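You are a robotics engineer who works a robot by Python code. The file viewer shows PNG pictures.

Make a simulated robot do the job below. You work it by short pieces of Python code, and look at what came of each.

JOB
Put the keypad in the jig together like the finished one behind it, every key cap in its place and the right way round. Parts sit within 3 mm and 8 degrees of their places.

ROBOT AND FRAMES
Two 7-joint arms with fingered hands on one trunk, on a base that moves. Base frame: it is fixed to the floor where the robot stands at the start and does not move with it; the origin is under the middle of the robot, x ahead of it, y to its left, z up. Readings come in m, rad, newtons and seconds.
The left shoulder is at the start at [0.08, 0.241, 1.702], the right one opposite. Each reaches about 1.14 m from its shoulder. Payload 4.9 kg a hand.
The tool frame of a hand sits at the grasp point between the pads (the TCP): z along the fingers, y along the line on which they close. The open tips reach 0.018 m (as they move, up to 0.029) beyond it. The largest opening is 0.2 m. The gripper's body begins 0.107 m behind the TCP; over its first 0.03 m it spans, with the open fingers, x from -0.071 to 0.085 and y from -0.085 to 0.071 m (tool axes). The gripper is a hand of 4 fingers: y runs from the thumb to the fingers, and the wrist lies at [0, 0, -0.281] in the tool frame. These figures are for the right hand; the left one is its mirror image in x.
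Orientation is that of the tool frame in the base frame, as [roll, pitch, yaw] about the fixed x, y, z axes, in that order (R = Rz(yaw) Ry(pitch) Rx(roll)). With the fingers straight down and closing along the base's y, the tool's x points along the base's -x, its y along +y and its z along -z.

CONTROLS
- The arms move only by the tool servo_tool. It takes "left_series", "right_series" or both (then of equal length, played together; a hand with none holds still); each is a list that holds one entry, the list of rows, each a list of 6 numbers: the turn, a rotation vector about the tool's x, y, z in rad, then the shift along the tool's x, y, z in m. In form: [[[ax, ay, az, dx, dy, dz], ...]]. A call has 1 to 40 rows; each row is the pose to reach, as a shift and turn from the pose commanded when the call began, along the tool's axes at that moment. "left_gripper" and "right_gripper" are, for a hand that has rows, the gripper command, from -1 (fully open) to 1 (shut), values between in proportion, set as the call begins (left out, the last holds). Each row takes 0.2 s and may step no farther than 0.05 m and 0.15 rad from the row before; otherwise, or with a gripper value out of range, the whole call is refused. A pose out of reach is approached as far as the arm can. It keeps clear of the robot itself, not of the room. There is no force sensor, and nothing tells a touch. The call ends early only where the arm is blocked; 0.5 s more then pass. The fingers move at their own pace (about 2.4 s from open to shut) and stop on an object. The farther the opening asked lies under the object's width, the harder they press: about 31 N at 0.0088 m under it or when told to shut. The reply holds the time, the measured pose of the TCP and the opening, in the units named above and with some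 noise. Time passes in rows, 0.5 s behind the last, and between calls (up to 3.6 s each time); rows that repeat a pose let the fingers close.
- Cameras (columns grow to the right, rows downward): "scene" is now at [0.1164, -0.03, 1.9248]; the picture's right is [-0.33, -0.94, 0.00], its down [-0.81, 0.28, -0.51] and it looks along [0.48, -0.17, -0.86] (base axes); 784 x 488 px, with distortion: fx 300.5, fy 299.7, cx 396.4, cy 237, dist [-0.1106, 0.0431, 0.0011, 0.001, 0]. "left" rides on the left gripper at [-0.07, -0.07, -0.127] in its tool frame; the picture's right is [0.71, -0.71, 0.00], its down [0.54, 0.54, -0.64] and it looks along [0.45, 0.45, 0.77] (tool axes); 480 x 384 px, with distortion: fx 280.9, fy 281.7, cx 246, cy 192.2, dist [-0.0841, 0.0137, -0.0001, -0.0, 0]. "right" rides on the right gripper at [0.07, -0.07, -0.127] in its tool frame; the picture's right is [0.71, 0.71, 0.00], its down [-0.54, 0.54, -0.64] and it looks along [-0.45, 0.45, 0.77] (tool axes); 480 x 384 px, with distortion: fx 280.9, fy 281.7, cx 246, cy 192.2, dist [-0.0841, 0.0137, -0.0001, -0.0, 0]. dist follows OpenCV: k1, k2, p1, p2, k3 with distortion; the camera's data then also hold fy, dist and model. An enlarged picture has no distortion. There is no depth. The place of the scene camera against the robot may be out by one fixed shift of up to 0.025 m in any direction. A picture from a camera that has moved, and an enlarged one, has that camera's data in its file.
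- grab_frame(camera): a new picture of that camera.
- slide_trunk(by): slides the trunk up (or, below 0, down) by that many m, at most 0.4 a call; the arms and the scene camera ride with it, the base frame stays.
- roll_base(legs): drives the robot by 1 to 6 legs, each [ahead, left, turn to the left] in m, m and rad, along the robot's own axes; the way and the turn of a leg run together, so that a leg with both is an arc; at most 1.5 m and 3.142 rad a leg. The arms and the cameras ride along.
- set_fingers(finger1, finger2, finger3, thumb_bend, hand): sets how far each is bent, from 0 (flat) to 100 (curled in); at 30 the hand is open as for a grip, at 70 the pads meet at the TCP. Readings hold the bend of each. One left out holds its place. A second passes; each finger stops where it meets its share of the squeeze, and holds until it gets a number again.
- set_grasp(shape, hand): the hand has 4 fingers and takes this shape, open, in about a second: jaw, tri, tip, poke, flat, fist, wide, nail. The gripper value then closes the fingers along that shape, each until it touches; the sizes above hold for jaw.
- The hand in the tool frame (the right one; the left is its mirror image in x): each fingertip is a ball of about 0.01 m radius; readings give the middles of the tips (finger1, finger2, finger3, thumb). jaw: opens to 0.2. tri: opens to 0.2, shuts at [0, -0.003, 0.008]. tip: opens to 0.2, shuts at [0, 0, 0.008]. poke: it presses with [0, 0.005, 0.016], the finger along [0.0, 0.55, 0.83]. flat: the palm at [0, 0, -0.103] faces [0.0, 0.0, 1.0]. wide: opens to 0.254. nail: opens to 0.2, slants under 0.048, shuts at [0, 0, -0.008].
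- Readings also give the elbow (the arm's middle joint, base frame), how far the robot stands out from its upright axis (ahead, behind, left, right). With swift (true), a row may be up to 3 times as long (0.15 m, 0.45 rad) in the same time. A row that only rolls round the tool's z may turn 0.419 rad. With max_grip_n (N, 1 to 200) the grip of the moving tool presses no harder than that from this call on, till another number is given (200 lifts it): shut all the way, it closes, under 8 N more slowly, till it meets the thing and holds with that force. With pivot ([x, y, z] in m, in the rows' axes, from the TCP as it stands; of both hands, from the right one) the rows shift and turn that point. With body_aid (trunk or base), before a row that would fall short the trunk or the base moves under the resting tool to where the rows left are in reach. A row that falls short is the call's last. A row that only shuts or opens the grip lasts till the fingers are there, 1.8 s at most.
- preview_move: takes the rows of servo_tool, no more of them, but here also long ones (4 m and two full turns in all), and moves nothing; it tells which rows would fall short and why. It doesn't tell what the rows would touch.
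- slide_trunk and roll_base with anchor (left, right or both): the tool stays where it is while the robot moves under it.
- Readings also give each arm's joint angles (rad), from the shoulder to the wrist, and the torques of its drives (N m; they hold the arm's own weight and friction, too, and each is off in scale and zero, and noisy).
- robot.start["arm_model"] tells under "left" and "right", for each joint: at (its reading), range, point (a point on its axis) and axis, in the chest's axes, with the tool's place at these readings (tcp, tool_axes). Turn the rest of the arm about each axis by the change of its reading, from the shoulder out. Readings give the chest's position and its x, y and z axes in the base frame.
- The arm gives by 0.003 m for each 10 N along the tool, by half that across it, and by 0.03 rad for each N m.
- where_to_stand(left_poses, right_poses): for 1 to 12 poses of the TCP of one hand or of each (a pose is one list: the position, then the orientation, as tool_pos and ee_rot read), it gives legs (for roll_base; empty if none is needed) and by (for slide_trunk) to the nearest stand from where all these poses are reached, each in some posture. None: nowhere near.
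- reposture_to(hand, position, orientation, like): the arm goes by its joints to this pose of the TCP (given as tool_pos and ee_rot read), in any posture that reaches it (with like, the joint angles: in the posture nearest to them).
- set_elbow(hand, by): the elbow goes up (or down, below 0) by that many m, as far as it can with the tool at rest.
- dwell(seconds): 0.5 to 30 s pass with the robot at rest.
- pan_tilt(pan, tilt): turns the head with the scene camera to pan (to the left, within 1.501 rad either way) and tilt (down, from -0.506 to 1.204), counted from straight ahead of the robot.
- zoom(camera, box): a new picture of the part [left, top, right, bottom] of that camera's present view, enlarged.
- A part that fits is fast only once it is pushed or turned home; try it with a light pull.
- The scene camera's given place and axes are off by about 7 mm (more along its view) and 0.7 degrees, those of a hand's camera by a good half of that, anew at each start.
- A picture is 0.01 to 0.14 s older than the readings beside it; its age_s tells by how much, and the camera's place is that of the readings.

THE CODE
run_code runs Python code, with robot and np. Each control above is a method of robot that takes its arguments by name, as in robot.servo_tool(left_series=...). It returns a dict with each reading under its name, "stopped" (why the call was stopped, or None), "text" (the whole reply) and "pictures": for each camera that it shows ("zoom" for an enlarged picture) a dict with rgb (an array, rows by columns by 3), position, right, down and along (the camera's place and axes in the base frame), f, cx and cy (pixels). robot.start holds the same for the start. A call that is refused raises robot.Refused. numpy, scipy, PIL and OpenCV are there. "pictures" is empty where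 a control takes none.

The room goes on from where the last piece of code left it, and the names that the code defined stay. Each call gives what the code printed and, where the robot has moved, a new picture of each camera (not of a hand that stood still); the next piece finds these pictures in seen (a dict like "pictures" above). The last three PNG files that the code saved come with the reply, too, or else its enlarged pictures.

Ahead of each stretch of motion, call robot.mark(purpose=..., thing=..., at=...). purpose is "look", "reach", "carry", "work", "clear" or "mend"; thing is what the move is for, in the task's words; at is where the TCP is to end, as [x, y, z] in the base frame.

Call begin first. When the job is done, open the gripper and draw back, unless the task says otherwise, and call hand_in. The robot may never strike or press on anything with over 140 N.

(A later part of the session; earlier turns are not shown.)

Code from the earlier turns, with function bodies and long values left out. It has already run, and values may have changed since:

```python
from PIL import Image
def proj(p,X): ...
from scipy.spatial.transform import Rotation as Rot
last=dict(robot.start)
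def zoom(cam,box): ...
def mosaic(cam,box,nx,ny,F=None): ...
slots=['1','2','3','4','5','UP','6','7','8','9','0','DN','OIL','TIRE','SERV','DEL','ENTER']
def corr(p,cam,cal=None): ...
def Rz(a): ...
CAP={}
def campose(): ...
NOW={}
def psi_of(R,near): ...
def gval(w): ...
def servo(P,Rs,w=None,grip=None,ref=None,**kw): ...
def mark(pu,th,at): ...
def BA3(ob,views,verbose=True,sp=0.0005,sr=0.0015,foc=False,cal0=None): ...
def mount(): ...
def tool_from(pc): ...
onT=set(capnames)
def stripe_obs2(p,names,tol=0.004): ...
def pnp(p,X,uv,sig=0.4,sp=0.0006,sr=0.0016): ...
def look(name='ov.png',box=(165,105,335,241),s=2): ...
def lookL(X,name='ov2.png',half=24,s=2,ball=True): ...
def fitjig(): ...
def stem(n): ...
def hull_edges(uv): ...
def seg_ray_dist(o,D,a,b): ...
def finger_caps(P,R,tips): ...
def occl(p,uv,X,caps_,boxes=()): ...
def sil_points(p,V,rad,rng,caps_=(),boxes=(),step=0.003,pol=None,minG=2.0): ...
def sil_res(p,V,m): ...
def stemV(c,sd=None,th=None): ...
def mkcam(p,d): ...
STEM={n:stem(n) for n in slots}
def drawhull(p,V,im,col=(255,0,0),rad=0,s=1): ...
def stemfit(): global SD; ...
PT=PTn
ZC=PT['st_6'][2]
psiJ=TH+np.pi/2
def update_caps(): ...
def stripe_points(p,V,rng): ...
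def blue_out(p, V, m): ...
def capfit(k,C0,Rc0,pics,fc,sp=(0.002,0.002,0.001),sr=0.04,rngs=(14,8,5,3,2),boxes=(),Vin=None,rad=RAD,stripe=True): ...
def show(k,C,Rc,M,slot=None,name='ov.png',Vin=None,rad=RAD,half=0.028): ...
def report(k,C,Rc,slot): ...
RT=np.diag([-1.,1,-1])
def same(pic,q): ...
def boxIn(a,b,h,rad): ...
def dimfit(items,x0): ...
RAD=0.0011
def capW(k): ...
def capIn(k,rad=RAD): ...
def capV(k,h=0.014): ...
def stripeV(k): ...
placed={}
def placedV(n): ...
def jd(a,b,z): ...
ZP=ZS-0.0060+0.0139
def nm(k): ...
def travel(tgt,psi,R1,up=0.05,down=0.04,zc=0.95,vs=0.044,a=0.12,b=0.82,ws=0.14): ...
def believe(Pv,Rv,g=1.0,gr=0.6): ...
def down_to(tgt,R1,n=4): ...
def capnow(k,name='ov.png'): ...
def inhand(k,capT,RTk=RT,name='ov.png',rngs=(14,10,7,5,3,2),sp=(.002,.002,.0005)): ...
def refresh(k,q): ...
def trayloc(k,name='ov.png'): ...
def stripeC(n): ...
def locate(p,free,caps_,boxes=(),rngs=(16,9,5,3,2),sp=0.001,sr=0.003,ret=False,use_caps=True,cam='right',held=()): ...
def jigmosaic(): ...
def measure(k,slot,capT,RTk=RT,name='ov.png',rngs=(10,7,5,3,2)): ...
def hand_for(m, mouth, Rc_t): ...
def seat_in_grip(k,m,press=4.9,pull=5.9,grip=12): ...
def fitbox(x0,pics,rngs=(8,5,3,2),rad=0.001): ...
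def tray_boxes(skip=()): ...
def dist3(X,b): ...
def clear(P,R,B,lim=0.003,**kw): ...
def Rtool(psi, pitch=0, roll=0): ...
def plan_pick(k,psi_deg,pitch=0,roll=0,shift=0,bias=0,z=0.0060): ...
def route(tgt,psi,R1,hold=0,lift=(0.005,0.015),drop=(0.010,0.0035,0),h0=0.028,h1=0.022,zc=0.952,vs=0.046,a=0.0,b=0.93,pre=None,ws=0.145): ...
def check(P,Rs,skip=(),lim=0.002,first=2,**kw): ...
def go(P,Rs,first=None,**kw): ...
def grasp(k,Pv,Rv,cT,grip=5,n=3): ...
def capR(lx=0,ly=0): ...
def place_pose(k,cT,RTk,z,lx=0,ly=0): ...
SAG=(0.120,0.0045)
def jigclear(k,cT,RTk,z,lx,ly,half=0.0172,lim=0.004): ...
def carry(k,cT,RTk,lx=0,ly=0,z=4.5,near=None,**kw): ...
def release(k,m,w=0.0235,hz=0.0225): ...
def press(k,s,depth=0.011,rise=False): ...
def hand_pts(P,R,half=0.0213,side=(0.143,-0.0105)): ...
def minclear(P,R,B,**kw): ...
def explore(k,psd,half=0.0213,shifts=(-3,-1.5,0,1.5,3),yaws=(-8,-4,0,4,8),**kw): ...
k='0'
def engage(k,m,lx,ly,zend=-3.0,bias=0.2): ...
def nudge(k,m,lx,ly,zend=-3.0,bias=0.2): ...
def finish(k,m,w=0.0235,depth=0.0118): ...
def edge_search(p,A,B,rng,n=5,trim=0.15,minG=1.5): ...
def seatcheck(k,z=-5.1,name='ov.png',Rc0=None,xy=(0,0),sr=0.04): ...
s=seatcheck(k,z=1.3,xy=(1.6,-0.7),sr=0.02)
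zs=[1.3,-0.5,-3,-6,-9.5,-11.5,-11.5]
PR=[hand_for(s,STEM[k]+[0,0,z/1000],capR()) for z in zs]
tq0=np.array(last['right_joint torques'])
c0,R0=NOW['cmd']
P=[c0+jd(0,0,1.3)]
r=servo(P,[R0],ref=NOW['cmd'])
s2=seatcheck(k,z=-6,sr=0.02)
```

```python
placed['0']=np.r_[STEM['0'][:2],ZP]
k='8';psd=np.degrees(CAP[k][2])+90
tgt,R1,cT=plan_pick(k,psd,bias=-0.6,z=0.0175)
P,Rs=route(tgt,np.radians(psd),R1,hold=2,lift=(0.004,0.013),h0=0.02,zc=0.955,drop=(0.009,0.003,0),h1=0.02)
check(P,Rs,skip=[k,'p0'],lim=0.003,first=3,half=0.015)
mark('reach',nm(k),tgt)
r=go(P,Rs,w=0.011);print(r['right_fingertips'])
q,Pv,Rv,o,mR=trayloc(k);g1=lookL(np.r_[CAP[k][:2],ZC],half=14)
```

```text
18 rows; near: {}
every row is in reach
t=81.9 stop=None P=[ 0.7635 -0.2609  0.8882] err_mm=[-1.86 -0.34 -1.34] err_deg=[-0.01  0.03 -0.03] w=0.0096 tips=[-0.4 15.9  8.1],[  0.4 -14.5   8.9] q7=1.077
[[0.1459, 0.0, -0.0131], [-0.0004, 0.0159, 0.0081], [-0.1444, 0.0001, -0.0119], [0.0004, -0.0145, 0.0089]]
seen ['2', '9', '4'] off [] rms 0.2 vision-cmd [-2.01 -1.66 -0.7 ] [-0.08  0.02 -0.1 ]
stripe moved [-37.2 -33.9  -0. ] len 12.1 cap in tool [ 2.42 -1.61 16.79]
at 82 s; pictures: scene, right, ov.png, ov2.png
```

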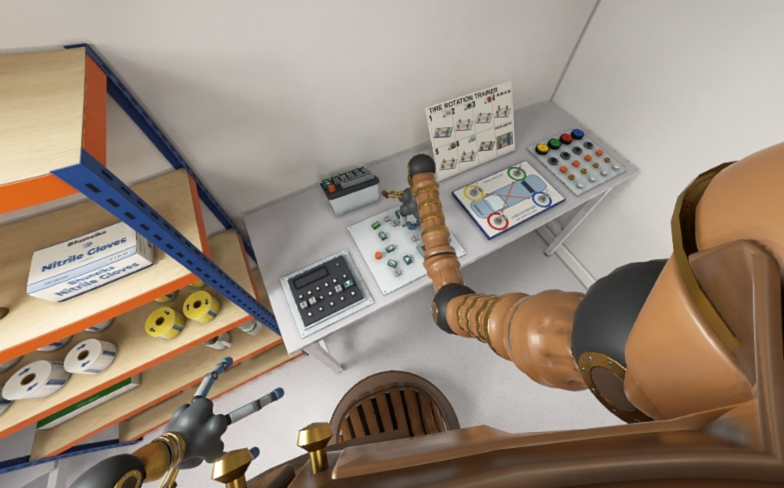

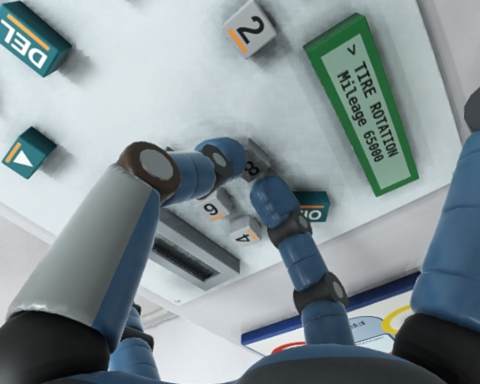

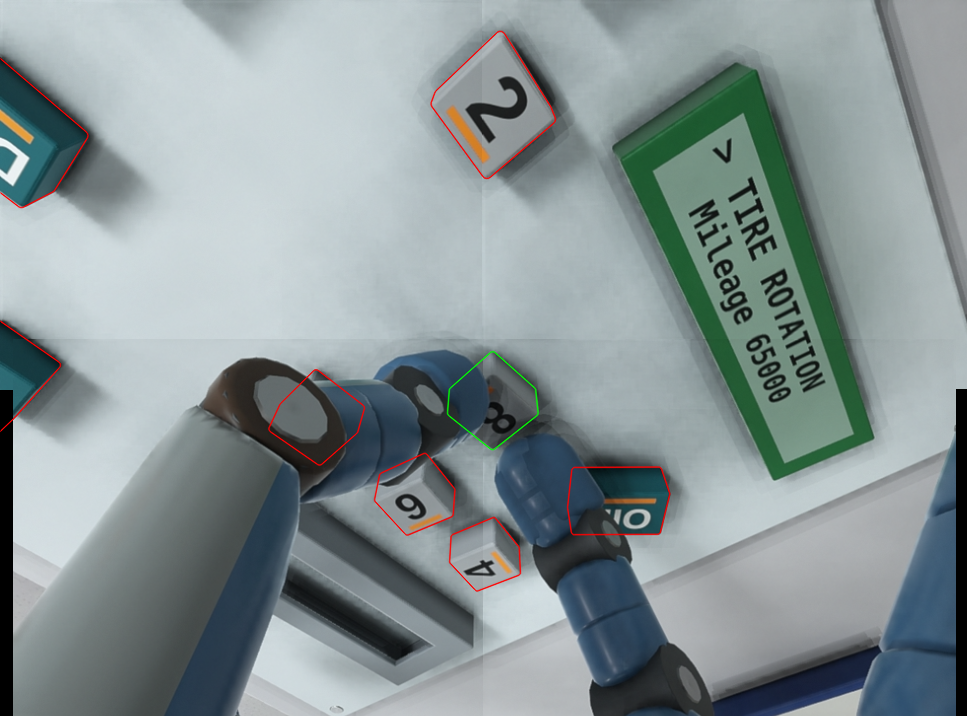

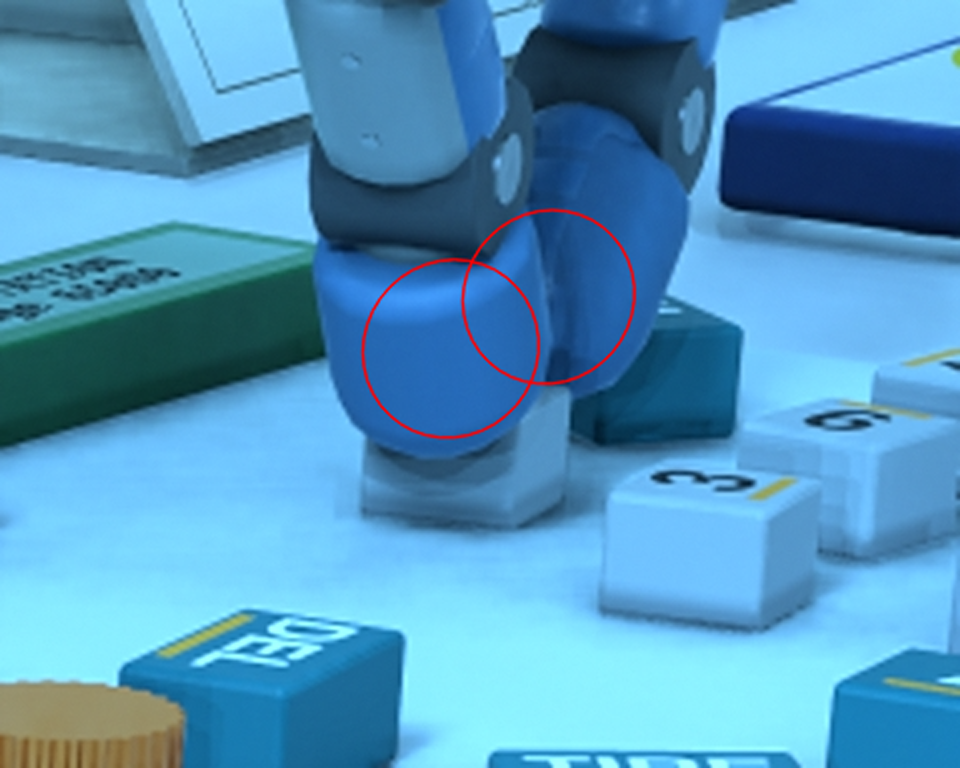

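```python
NT=np.array([0.0,-0.0009,0.0163])
def nailgrasp(k,Pv,Rv,z=0.0158,n=2):
    c0,R0=NOW['cmd'];now=Rv.T@(np.r_[CAP[k][:2],ZC-0.0002]-Pv);want=np.array([np.clip(now[0],-0.0008,0.0008),-0.0007,z])
    d=R0@(now-want);print('shift',(d*1000).round(2));mark('reach',nm(k),c0+d)
    r=servo([c0+d]*n,[R0]*n,w=0.0,grip=200,ref=NOW['cmd']);print(r['right_fingertips'])
    return np.array([want[0],NT[1],NT[2]]),Rv.T@Rz(CAP[k][2])
cT1,RT1=nailgrasp(k,Pv,Rv)
cTa,RTa,gA=inhand(k,cT1,RT1,name='ov3.png',sp=(.002,.001,.0005))
c0,R0=NOW['cmd'];mark('carry',nm(k),c0+[0,0,0.007])
r=servo([c0+[0,0,0.003],c0+[0,0,0.007]],[R0]*2,ref=NOW['cmd']);print(r['right_fingertips'])
cTb,RTb,gB=inhand(k,cTa,RTa,sp=(.002,.001,.0005));g1=lookL(np.r_[CAP[k][:2],ZC],half=14,ball=False)
```

```text
shift [ 1.27  1.35 -0.99]
t=82.8 stop=None P=[ 0.765  -0.2615  0.8887] err_mm=[-1.6  -2.29  0.14] err_deg=[0.   0.05 0.02] w=0.0 tips=[-0.4 10.   8.6],[ 0.3 -8.9  8. ] q7=1.079
[[0.1411, -0.0004, -0.0092], [-0.0004, 0.01, 0.0086], [-0.1396, 0.0002, -0.0063], [0.0003, -0.0089, 0.008]]
{'n': [19, 0], 'med': 0.05, 'sd': array([1.43, 0.96, 0.6 , 0.2 , 0.27, 0.47])} in tool [ 2.08 -1.58 16.32] [-0.33 -0.26 -0.31]
t=83.7 stop=None P=[ 0.7635 -0.2603  0.8949] err_mm=[-3.12 -1.13 -0.73] err_deg=[ 0.02 -0.01 -0.02] w=0.0 tips=[ 0.1 10.6  8.6],[ 0.  -8.   8.4] q7=1.08
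[[0.1355, 0.0002, -0.0042], [0.0001, 0.0106, 0.0086], [-0.1339, 0.0002, -0.0024], [0.0, -0.008, 0.0084]]
{'n': [20, 0], 'med': 0.11, 'sd': array([1.24, 0.85, 0.57, 0.22, 0.32, 0.52])} in tool [ 2.31 -0.77 16.52] [-0.71 -1.28  0.35]
at 84 s; pictures: scene, right, ov3.png, ov.png, ov2.png
```

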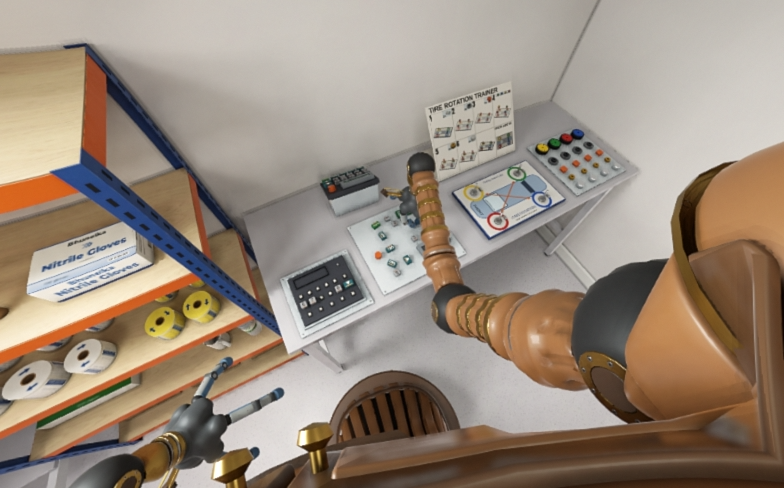

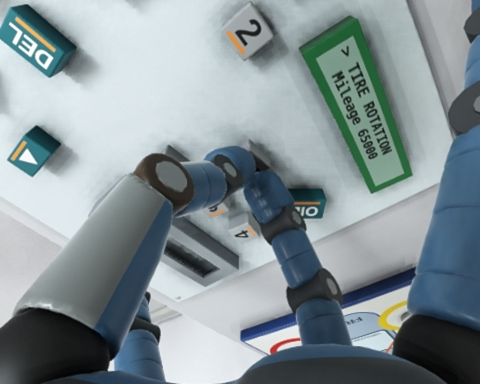

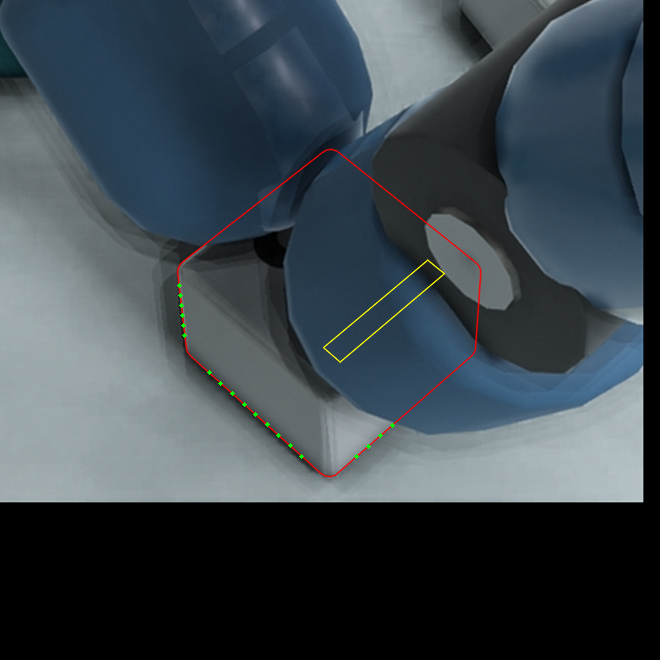

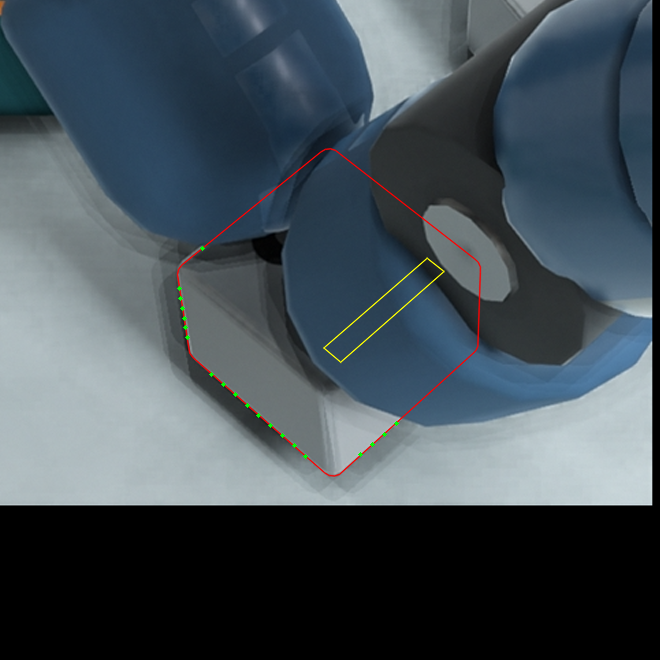

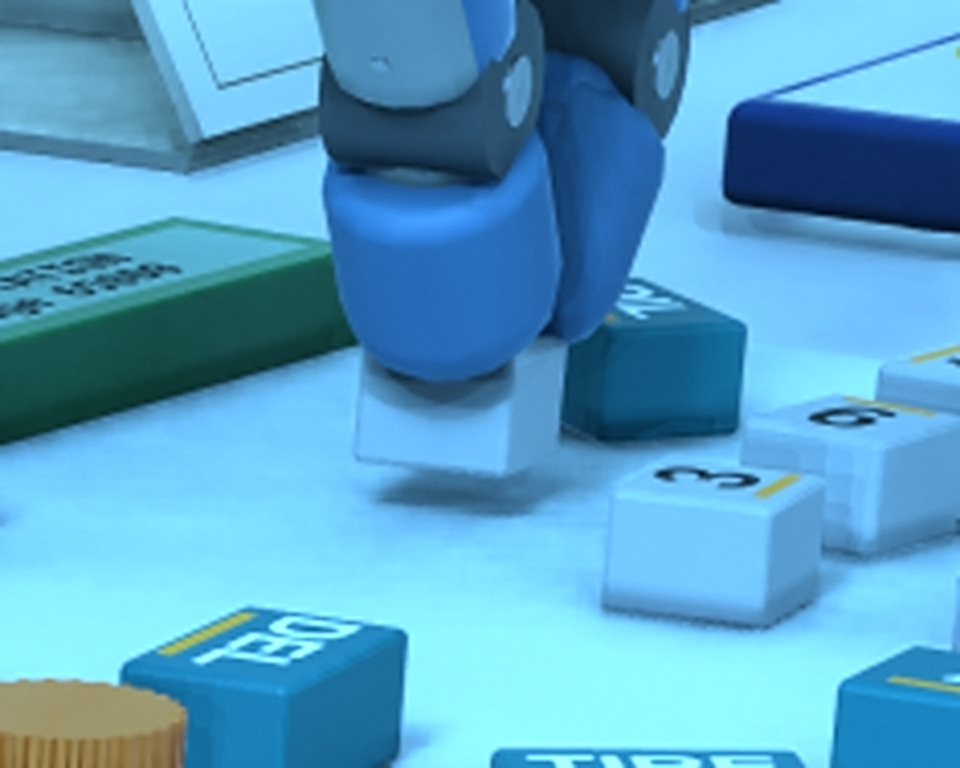

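```python
onT.discard(k)
def carry(k,cT,RTk,lx=0,ly=0,z=5.0,near=None,lift=(0.007,0.020),**kw):
    tgt,R1=place_pose(k,cT,RTk,z,lx,ly);psi=psi_of(R1,psiJ if near is None else near)
    P,Rs=route(tgt,psi,R1,lift=lift,drop=(0.007,0.002,0),h1=0.016,zc=0.968,**kw)
    check(P,Rs,lim=0.002,first=1,half=0.010,side=SAG)
    # the cap's own bottom must clear everything on the way
    B=tray_boxes();B.pop('s'+k,None);dm=min((dist3((P_+R_@(cT+RTk@(capV(k)[i])))[None],b),n) for P_,R_ in zip(P[1:-4],Rs[1:-4]) for i in range(4) for n,b in B.items());print('cap clearance',dm)
    return P,Rs
def hover(k,cT,RTk,name='ov.png',sr=0.02):
    free=[n for n in slots if n not in placed and n!=k];mR=jigmosaic()
    P_,R_=tool_from(corr(mR,'right'));tips=last['right_fingertips'];FC=finger_caps(P_,R_,tips)
    bx=[capV(k)@(R_@RTk).T+P_+R_@cT];pb=[placedV(n) for n in placed if n!=k]
    qR=locate(corr(mR,'right'),free,FC,bx+pb,rngs=(14,8,4,2,2),held=bx);Pv,Rv=tool_from(qR);FC=finger_caps(Pv,Rv,tips);C0=Pv+Rv@cT
    qRb=same(zoom('right',[205,125,295,197]),qR)
    qL=locL(free,FC,bx+pb);qLb=same(lookL(C0-[0,0,0.010],name=None,half=20),qL)
    C1,Rc1,M1,info=capfit(k,C0,Rv@RTk,[('right',qRb)],FC,rngs=(16,10,7,5,3,2),sp=(.002,.0007,.0003),sr=sr*0.6,rad=RAD);print('right only',info['n'],info['med'],end=' ');report(k,C1,Rc1,k)
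    C,Rc,M,info=capfit(k,C1,Rc1,[('right',qRb),('left',qLb)],FC,rngs=(8,5,3,2),sp=(.001,.001,.001),sr=sr*0.6,rad=RAD,boxes=pb);print('both',info['n'],info['med'],end=' ')
    e,rv=report(k,C,Rc,k);show(k,C,Rc,M,k,rad=RAD,name=name);c=Rv.T@(C-Pv)
    print('in tool',(c*1000).round(2),np.degrees(Rot.from_matrix((Rv@RTk).T@Rc).as_rotvec()).round(2),'vision-cmd',((Pv-NOW['cmd'][0])*1000).round(2))
    return dict(C=C,Rc=Rc,e=e,rv=rv,capT=c,RT=Rv.T@Rc,Pv=Pv,Rv=Rv,qR=qR,qL=qL,med=info['med'],h=0.0139)
def locL(free,FC,boxes): return locate(corr(mosaic('left',[185,185,315,250],2,1),'left'),free,FC,boxes,rngs=(8,5,3,2),cam='left')
cT1=np.array([0.0022,-0.0009,0.0164]);RT1=RT.copy()
P,Rs=carry(k,cT1,RT1,lift=(0.013,))
mark('carry',nm(k),P[-1]);r=go(P,Rs);print(r['right_fingertips'])
m=hover(k,cT1,RT1)
```

```text
15 rows; near: {}
every row is in reach
cap clearance (np.float64(0.032012539351002345), 'p0')
t=87.1 stop=None P=[0.594  0.1182 0.9247] err_mm=[ 0.66 -0.43  0.96] err_deg=[ 0.02 -0.13 -0.12] w=0.0 tips=[ 0.1 10.6  8.6],[-0.2 -6.5  7.7] q7=0.501
[[0.1159, -0.0005, 0.0052], [0.0001, 0.0106, 0.0086], [-0.1154, 0.0001, 0.0054], [-0.0002, -0.0065, 0.0077]]
locate right ['1', '2', '3', '5', 'UP', 'OIL', 'TIRE', 'SERV', 's6', 's7'] d [ 0.3  2.9  1.8 -0.2  0.2  1.1] med 0.26
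locate left ['1', '2', '3', '9', 'OIL', 'TIRE', 'SERV', 'DEL', 'ENTER'] d [-0.5  1.5 -0.5 -0.3 -0.   0.5] med 0.12
right only [19, 0] 0.06 8: bottom - stem top (right,up,z) mm [0.79 1.55 5.2 ]  rot deg [-3.6  -0.14 -0.07]
both [19, 0, 23] 0.12 8: bottom - stem top (right,up,z) mm [0.8  1.57 5.17]  rot deg [-3.36 -0.17 -0.07]
in tool [ 2.34  0.01 16.39] [-3.61 -0.32  0.03] vision-cmd [ 1.54 -0.69  0.23]
at 87 s; pictures: scene, right, ov.png
```

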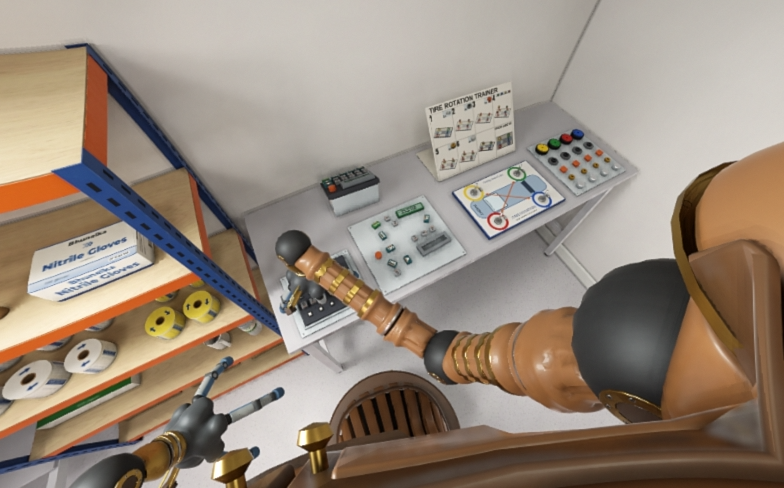

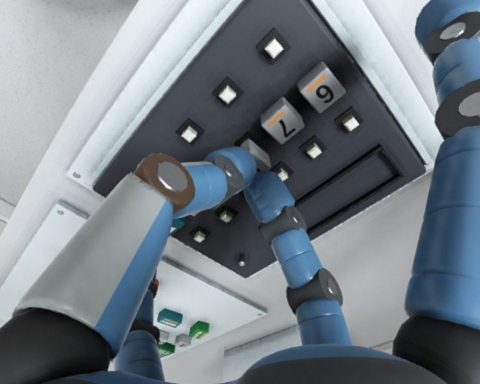

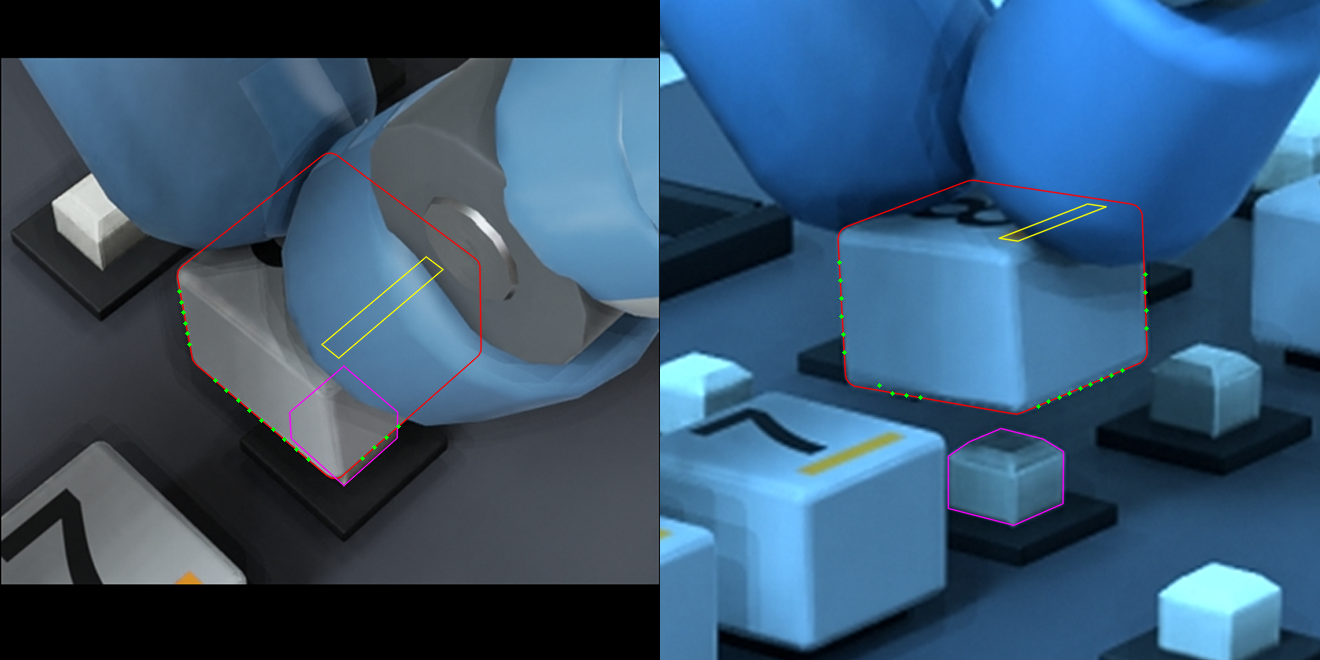

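```python
def press_pull(k,m,push=5.3,pull=2.0,zseat=-6.0,mouth=None,Rt=None,name=None):
    z0=m['e'][2];zs=[(z0+zseat)/2-0.5,zseat-1.2,zseat-push,zseat-push,zseat-push*0.35,zseat+pull]
    mo=STEM[k] if mouth is None else mouth
    PR=[hand_for(m,mo+[0,0,z/1000],capR() if Rt is None else Rt) for z in zs]
    mark('work',name or nm(k),PR[-1][0]);tq0=np.array(last['right_joint torques'])
    r=servo([a for a,b in PR],[b for a,b in PR],ref=NOW['cmd']);print(r['right_fingertips'],np.array(r['right_joint torques'])-tq0);return r
def insert(k,m):
    r=engage(k,m,0,0,zend=-3.2);m2=hover(k,m['capT'],m['RT'],name='ov2.png')
    if m2['e'][2]<-2.0 and np.abs(m2['e'][:2]).max()<0.9 and np.abs(m2['rv']).max()<5:
        r=press_pull(k,m2);m3=hover(k,m2['capT'],m2['RT'],name='ov3.png')
        print('pull mm',round(((NOW['cmd'][0]-m3['Pv'])[2]-(m2['cmd']-m2['Pv'])[2])*1000,2) if 'cmd' in m2 else '')
        if abs(m3['e'][2]+5.9)<0.4: placed[k]=np.r_[STEM[k][:2],ZP];print(k,'HOME')
        return m3
    print('NOT ENTERED');return m2
_hover=hover
def hover(*a,**kw):
    m=_hover(*a,**kw);m['cmd']=NOW['cmd'][0].copy();return m
m=insert(k,m)
```

```text
t=88.2 stop=None P=[0.59   0.1182 0.9158] err_mm=[ 0.13 -0.6   0.59] err_deg=[-0.25 -0.23 -0.29] w=0.0 tips=[ 0.1 10.6  8.6],[-0.2 -6.5  7.7] q7=0.513
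locate right ['1', '2', '3', '5', 'UP', 'OIL', 'TIRE', 'SERV', 's6', 's7'] d [1.  3.2 0.8 0.3 0.5 0.7] med 0.22
locate left ['2', '3', '9', 'OIL', 'TIRE', 'SERV', 'DEL', 'ENTER'] d [-0.2  1.8 -0.6 -0.2 -0.1  0.3] med 0.11
right only [19, 0] 0.04 8: bottom - stem top (right,up,z) mm [-0.27 -0.27 -3.18]  rot deg [-0.14 -0.49 -0.02]
both [19, 0, 19] 0.15 8: bottom - stem top (right,up,z) mm [-0.31 -0.39 -3.05]  rot deg [-0.88 -0.56 -0.24]
in tool [ 2.43  0.15 16.26] [-0.89 -0.28 -0.12] vision-cmd [ 1.17 -0.3   0.35]
t=89.6 stop=None P=[0.5887 0.1183 0.9143] err_mm=[-1.28  0.16  0.22] err_deg=[ 0.04 -0.08  0.07] w=0.0 tips=[ 0.1 10.6  8.6],[-0.2 -6.5  7.7] q7=0.499
[[0.1159, -0.0005, 0.0052], [0.0001, 0.0106, 0.0086], [-0.1154, 0.0001, 0.0054], [-0.0002, -0.0065, 0.0077]] [ 0.51  2.33  0.38  0.98 -0.09  0.51  0.02]
locate right ['1', '2', '3', '5', 'UP', 'OIL', 'TIRE', 'SERV', 's6', 's7'] d [-1.   3.7  1.7  0.3  0.4  2.7] med 0.24
locate left ['2', '3', '9', 'OIL', 'TIRE', 'SERV', 'DEL', 'ENTER'] d [-0.5  1.2 -0.4 -0.3 -0.1  0.2] med 0.12
right only [19, 0] 0.03 8: bottom - stem top (right,up,z) mm [-0.04 -0.09 -5.75]  rot deg [0.02 0.11 0.32]
both [19, 0, 16] 0.1 8: bottom - stem top (right,up,z) mm [ 0.1   0.08 -6.04]  rot deg [ 0.01 -0.24  0.36]
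in tool [ 2.33  0.23 16.55] [-0.02 -0.5   0.02] vision-cmd [ 1.15 -0.33 -1.33]
pull mm 1.67
8 HOME
at 90 s; pictures: scene, right, ov2.png, ov3.png
```

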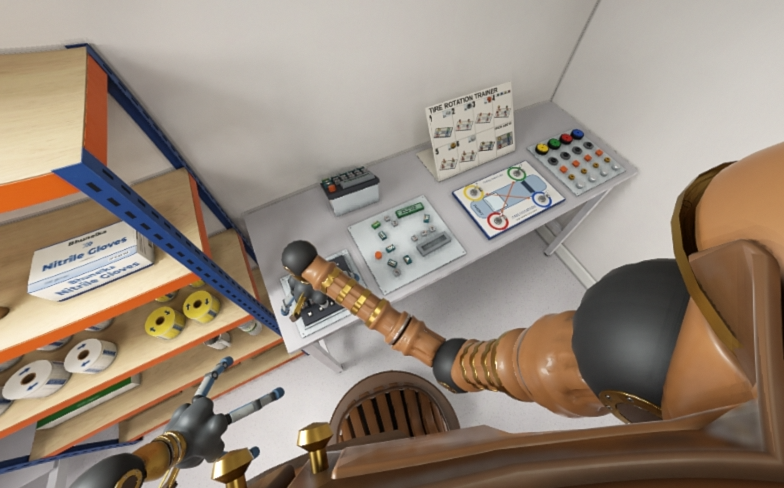

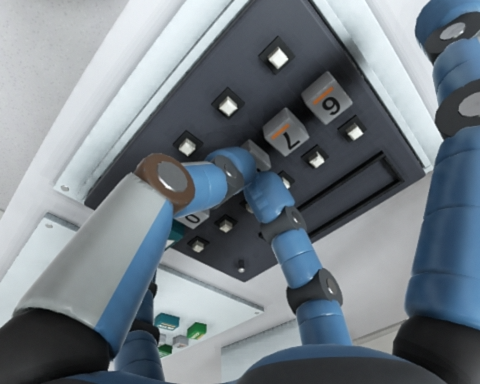

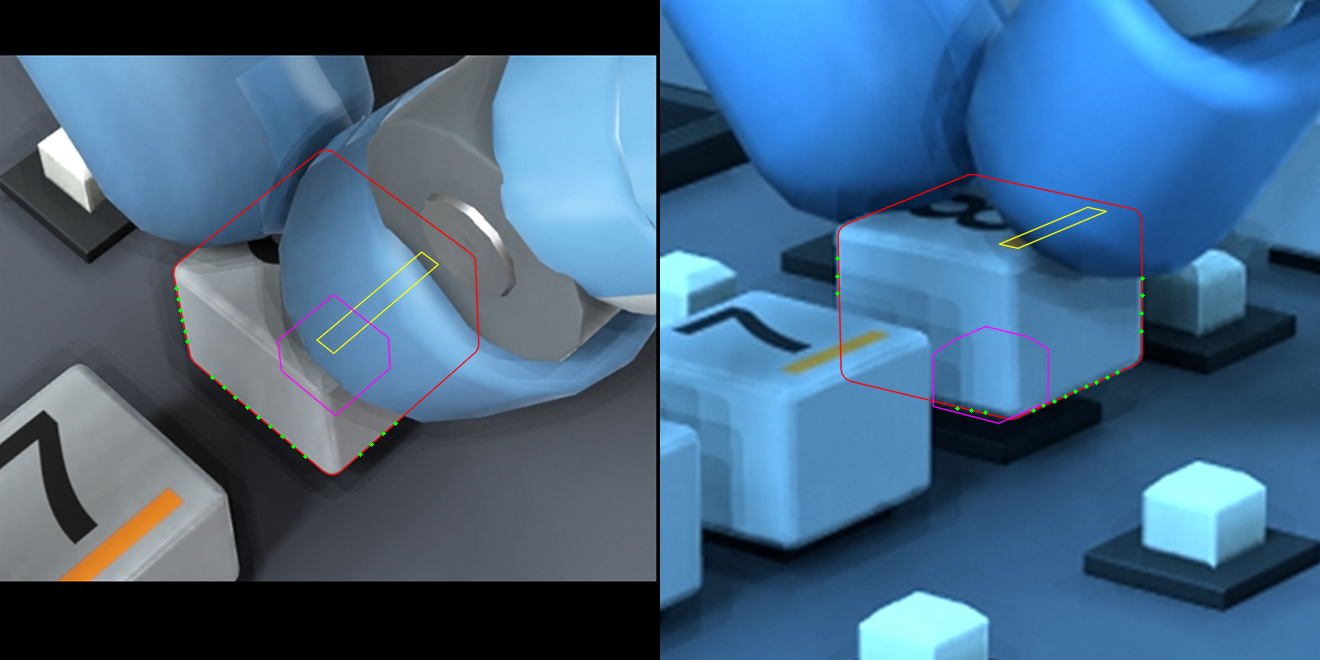

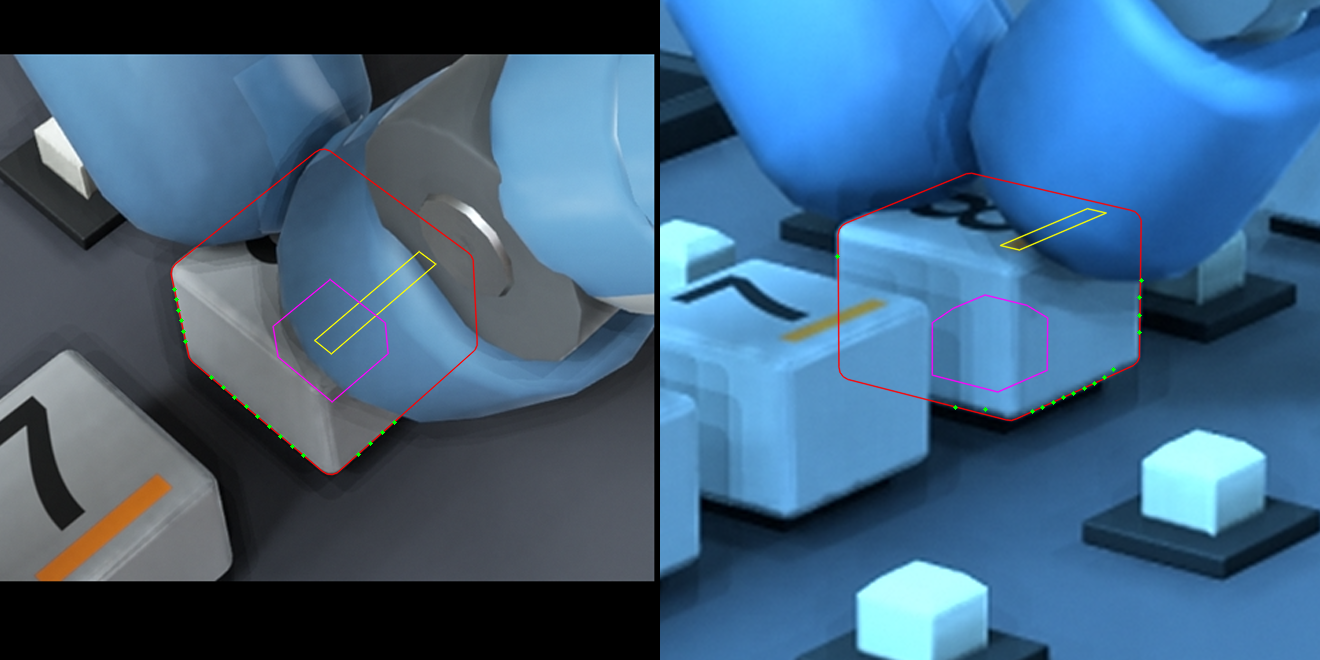

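```python
FFW=np.array([0.0011,0.0011,0.0002])
def trayloc2(k,name='ov.png'):
    mR=mosaic('right',[20,1,470,300],3,2);p=corr(mR,'right');o=stripe_obs2(p,onT,tol=0.005) if onT else []
    o=[x for x in o if x[0]!=k];q=p;bad=[];rms=None
    if o:
        q,d,rms=pnp(p,[PT['st_'+n] for n,_ in o],[uv for _,uv in o])
        bad=[n for n,uv in o if np.linalg.norm(proj(q,PT['st_'+n])[0]-uv)>1.6];o=[x for x in o if x[0] not in bad]
        if o: q,d,rms=pnp(p,[PT['st_'+n] for n,_ in o],[uv for _,uv in o])
    Pv,Rv=tool_from(q)
    print('seen',[n for n,_ in o],'off',bad,'rms',rms and round(rms,2),'vision-cmd',((Pv-NOW['cmd'][0])*1000).round(2))
    im=mR['rgb'].copy()
    for n in onT: drawhull(q,capIn(n)@Rz(CAP[n][2]).T+np.r_[CAP[n][:2],ZC],im,rad=RAD,col=(255,0,0) if n!=k else (0,255,0))
    Image.fromarray(im).save(name);return q,Pv,Rv
def reach(k,psd,w=0.011,prev=None,pitch=0,**kw):
    tgt,R1,cT=plan_pick(k,psd,bias=-0.6,z=0.0175,pitch=pitch);tgt=tgt+FFW
    a=dict(hold=2,lift=(0.004,0.013),h0=0.02,zc=0.958,drop=(0.009,0.003,0),h1=0.02);a.update(kw)
    P,Rs=route(tgt,np.radians(psd),R1,**a)
    check(P,Rs,skip=[k],lim=0.003,first=4,half=w/2+0.0098)
    return P,Rs,w
def atcap(k):
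    q,Pv,Rv=trayloc2(k,name='ov2.png');g=same(zoom('right',[205,125,295,197]),q);FC=finger_caps(Pv,Rv,last['right_fingertips'])
    C0=np.r_[CAP[k][:2],ZC-0.0002]
    C,Rc,M,info=capfit(k,C0,Rz(CAP[k][2]),[('right',g)],FC,rngs=(16,10,7,5,3,2),sp=(.002,.002,.0001),sr=0.01,rad=RAD);show(k,C,Rc,M,rad=RAD,name='ov.png')
    d=(C-C0)*1000;print(info['n'],info['med'],'cap vs map',d.round(2),'in tool',(Rv.T@(C-Pv)*1000).round(2))
    ok=np.abs(d).max()<2.5 and info['med']<0.6 and info['n'][0]>=10
    if ok: CAP[k][:2]=C[:2]
    return ok,Pv,Rv
def take(k):
    ok,Pv,Rv=atcap(k)
    if not ok: print('CHECK THE CAP');return None
    cT,RTk=nailgrasp(k,Pv,Rv)
    g=zoom('right',[205,125,295,197]);p=corr(g,'right');P_,R_=tool_from(p);FC=finger_caps(P_,R_,last['right_fingertips'])
    RT0=Rot.from_rotvec([0,0,np.pi/2*np.round(Rot.from_matrix(RTk@RT.T).as_rotvec()[2]/(np.pi/2))]).as_matrix()@RT
    C,Rc,M,info=capfit(k,P_+R_@cT,R_@RT0,[('right',p)],FC,rngs=(18,12,8,5,3,2),sp=(.002,.001,.0003),sr=0.02,rad=RAD);show(k,C,Rc,M,rad=RAD,name='ov3.png')
    c=R_.T@(C-P_);print(info['n'],info['med'],'held',(c*1000).round(2),np.degrees(Rot.from_matrix((R_@RT0).T@Rc).as_rotvec()).round(1))
    return np.array([c[0],-0.0004,0.0164]),RT0
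k='9';psd=np.degrees(CAP[k][2])+90
P,Rs,w=reach(k,psd)
mark('reach',nm(k),P[-1]);r=go(P,Rs,w=w)
H=take(k)
```

```text
18 rows; near: {}
every row is in reach
t=94.0 stop=None P=[ 0.7254 -0.2808  0.8886] err_mm=[-1.5  -1.83 -1.16] err_deg=[-0.02 -0.04 -0.18] w=0.0104 tips=[-0.1 14.8  7.6],[  0.5 -15.    7.8] q7=-1.768
seen ['3', 'DEL', '2', '1'] off [] rms 0.12 vision-cmd [-0.44 -1.08 -0.38]
[30, 0] 0.27 cap vs map [-0.04 -0.06  0.01] in tool [ 0.71 -0.67 17.3 ]
shift [-0.    0.03 -1.51]
t=94.9 stop=None P=[ 0.7256 -0.2789  0.8899] err_mm=[-1.38  0.04  1.59] err_deg=[ 0.03 -0.28 -0.17] w=0.0 tips=[-0.3 10.2  9. ],[ 0.1 -7.5  8.9] q7=-1.766
[[0.1433, 0.0009, -0.012], [-0.0003, 0.0102, 0.009], [-0.1429, 0.001, -0.0099], [0.0001, -0.0075, 0.0089]]
[18, 0] 0.14 held [ 0.81 -1.59 16.27] [ 0.  -0.5  0.1]
at 95 s; pictures: scene, right, ov2.png, ov.png, ov3.png
```

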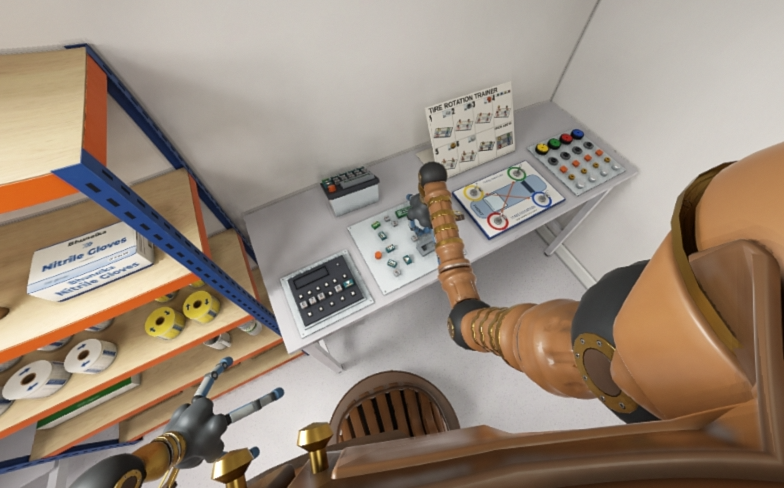

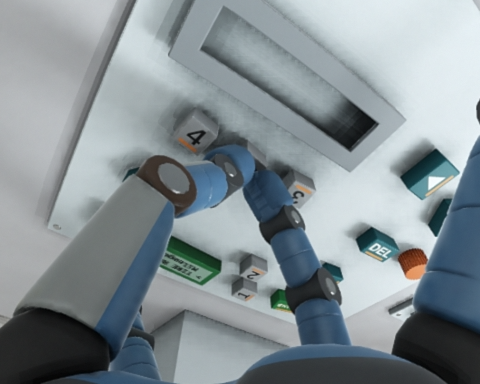

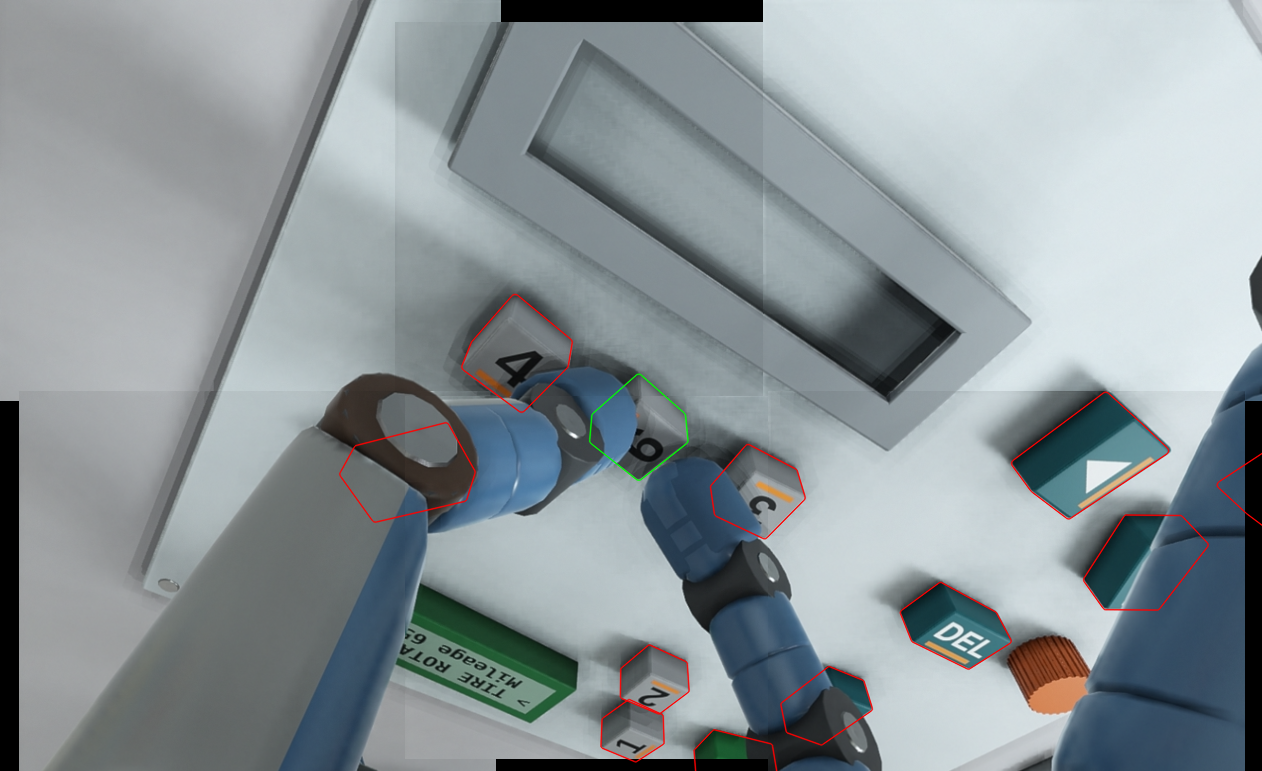

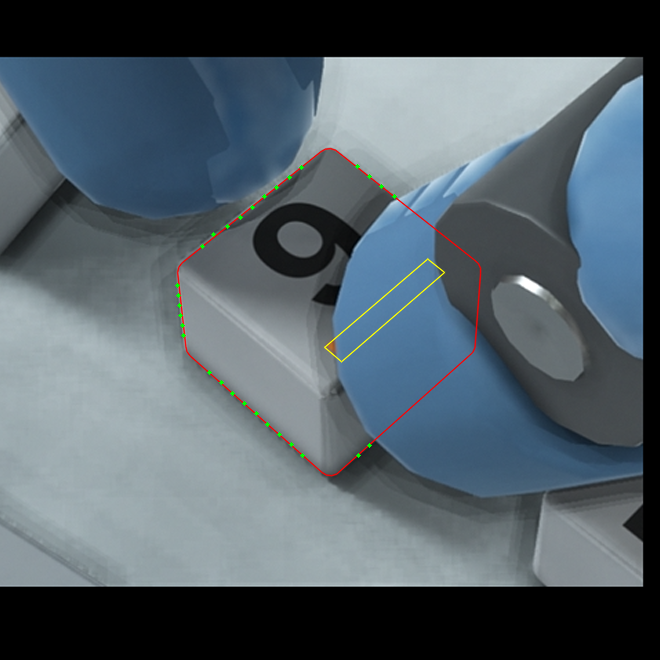

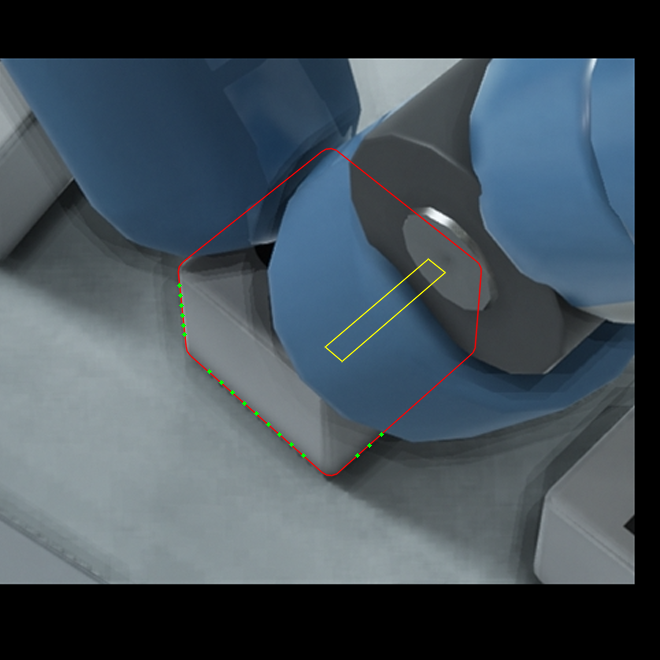

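```python
import inspect
onT.discard(k); P,Rs=carry(k,*H); mark('carry',nm(k),P[-1]); r=go(P,Rs); print(r['stopped']); m=hover(k,*H)
```

```text
16 rows; near: {}
every row is in reach
cap clearance (np.float64(0.01951184311123423), '3')
t=98.5 stop=None P=[0.5981 0.0899 0.9241] err_mm=[ 0.5  -1.15  0.42] err_deg=[-0.03 -0.27 -0.32] w=0.0 tips=[-0.5 10.7 10.2],[-0.5 -6.9  8. ] q7=0.454
None
locate right ['1', '2', '3', '4', 'UP', 'TIRE', 'SERV', 'DEL', 's6', 's7', 's8'] d [ 0.7  1.1  1.8  0.3 -0.3  0.2] med 0.25
locate left ['1', '3', '4', 'OIL', 'TIRE', 'SERV', 'DEL', 'ENTER'] d [-0.3  1.3 -0.6 -0.1 -0.   0.4] med 0.1
right only [18, 0] 0.1 9: bottom - stem top (right,up,z) mm [0.73 0.1  4.96]  rot deg [-4.48  0.05 -0.37]
both [18, 0, 28] 0.38 9: bottom - stem top (right,up,z) mm [0.8  0.44 4.57]  rot deg [-2.91  0.83  0.32]
in tool [ 0.49  0.16 16.76] [-3.23  0.79  0.67] vision-cmd [ 0.6  -0.6   0.01]
at 99 s; pictures: scene, right, ov.png
```

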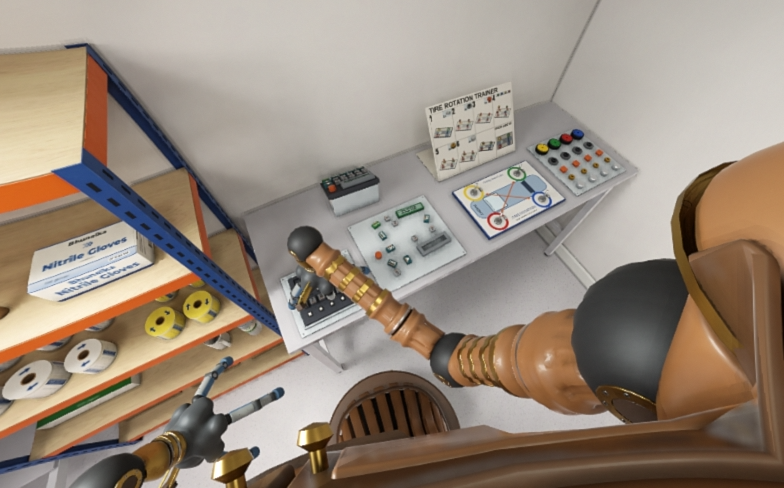

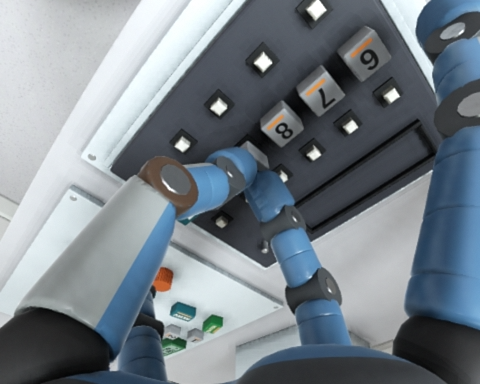

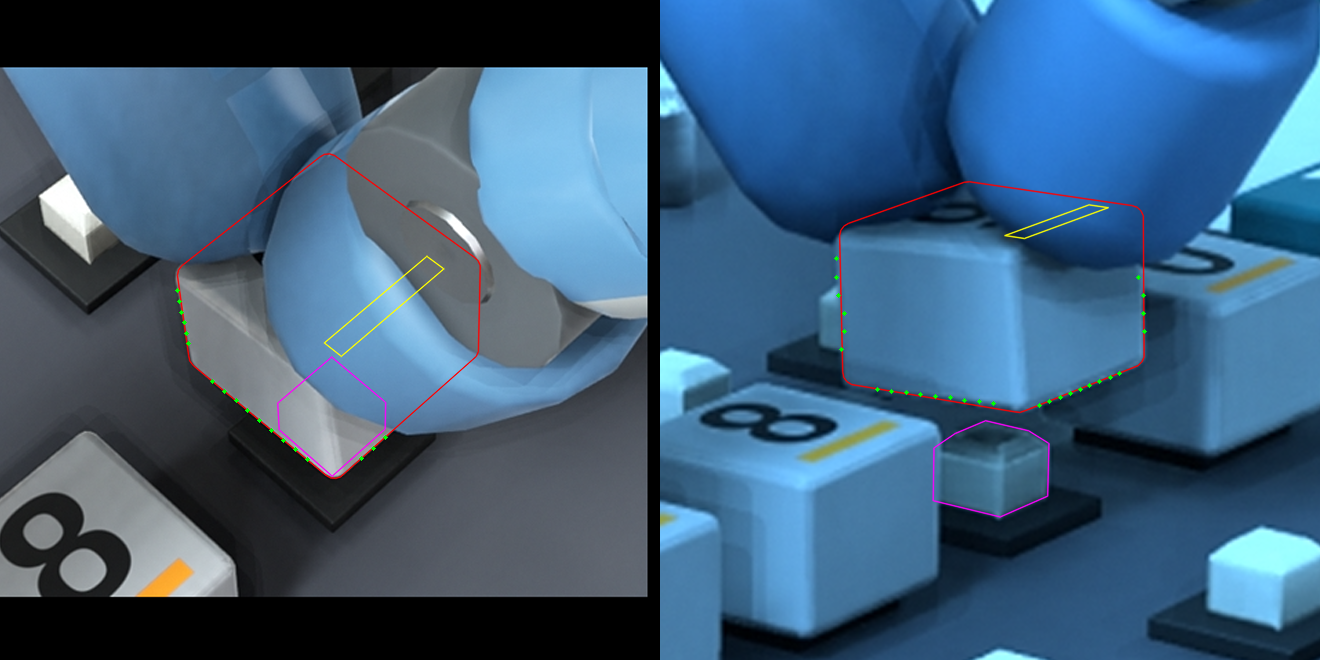

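```python
m=insert(k,m)
```

```text
t=99.6 stop=None P=[0.5962 0.0904 0.9155] err_mm=[ 0.75 -1.47 -0.35] err_deg=[0.2  0.18 0.01] w=0.0 tips=[-0.5 10.7 10.2],[-0.5 -6.9  8. ] q7=0.464
locate right ['2', '3', '4', 'UP', 'OIL', 'TIRE', 'SERV', 'DEL', 's6', 's7', 's8'] d [-0.9  3.3  1.6  0.  -0.2 -0.3] med 0.31
locate left ['3', '4', 'OIL', 'TIRE', 'SERV', 'DEL', 'ENTER'] d [-0.2  1.7 -0.6 -0.2 -0.   0.3] med 0.09
right only [18, 0] 0.08 9: bottom - stem top (right,up,z) mm [ 0.23  0.09 -3.47]  rot deg [-0.68 -0.24  0.36]
both [18, 0, 18] 0.09 9: bottom - stem top (right,up,z) mm [ 0.42  0.17 -3.9 ]  rot deg [-2.   -0.46 -0.  ]
in tool [ 0.44  0.63 17.23] [-1.71 -0.73 -0.42] vision-cmd [ 0.91 -0.9  -0.16]
t=100.9 stop=None P=[0.5941 0.0906 0.914 ] err_mm=[-0.09 -1.25 -1.55] err_deg=[ 0.04 -0.1  -0.11] w=0.0 tips=[-0.5 10.7 10.2],[-0.5 -6.9  8. ] q7=0.471
[[0.1155, 0.0007, 0.0061], [-0.0005, 0.0107, 0.0102], [-0.1271, 0.0002, 0.0026], [-0.0005, -0.0069, 0.008]] [-0.1   1.8  -0.7   2.04  0.17  0.48 -0.11]
locate right ['2', '3', '4', 'UP', 'OIL', 'TIRE', 'SERV', 's6', 's7', 's8'] d [-1.   4.7  2.8  0.1 -0.2  1. ] med 0.27
locate left ['3', '4', 'OIL', 'TIRE', 'SERV', 'DEL', 'ENTER'] d [-0.4  1.3 -0.7 -0.3 -0.2  0.1] med 0.11
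right only [18, 0] 0.08 9: bottom - stem top (right,up,z) mm [ 0.14  0.18 -6.14]  rot deg [ 0.35 -0.31 -0.29]
both [18, 0, 17] 0.11 9: bottom - stem top (right,up,z) mm [ 0.06  0.05 -5.92]  rot deg [ 0.37 -0.36 -0.37]
in tool [ 0.49  0.42 16.98] [ 0.03 -0.23 -0.25] vision-cmd [ 1.   -0.86 -2.21]
pull mm 2.06
9 HOME
at 101 s; pictures: scene, right, ov2.png, ov3.png
```

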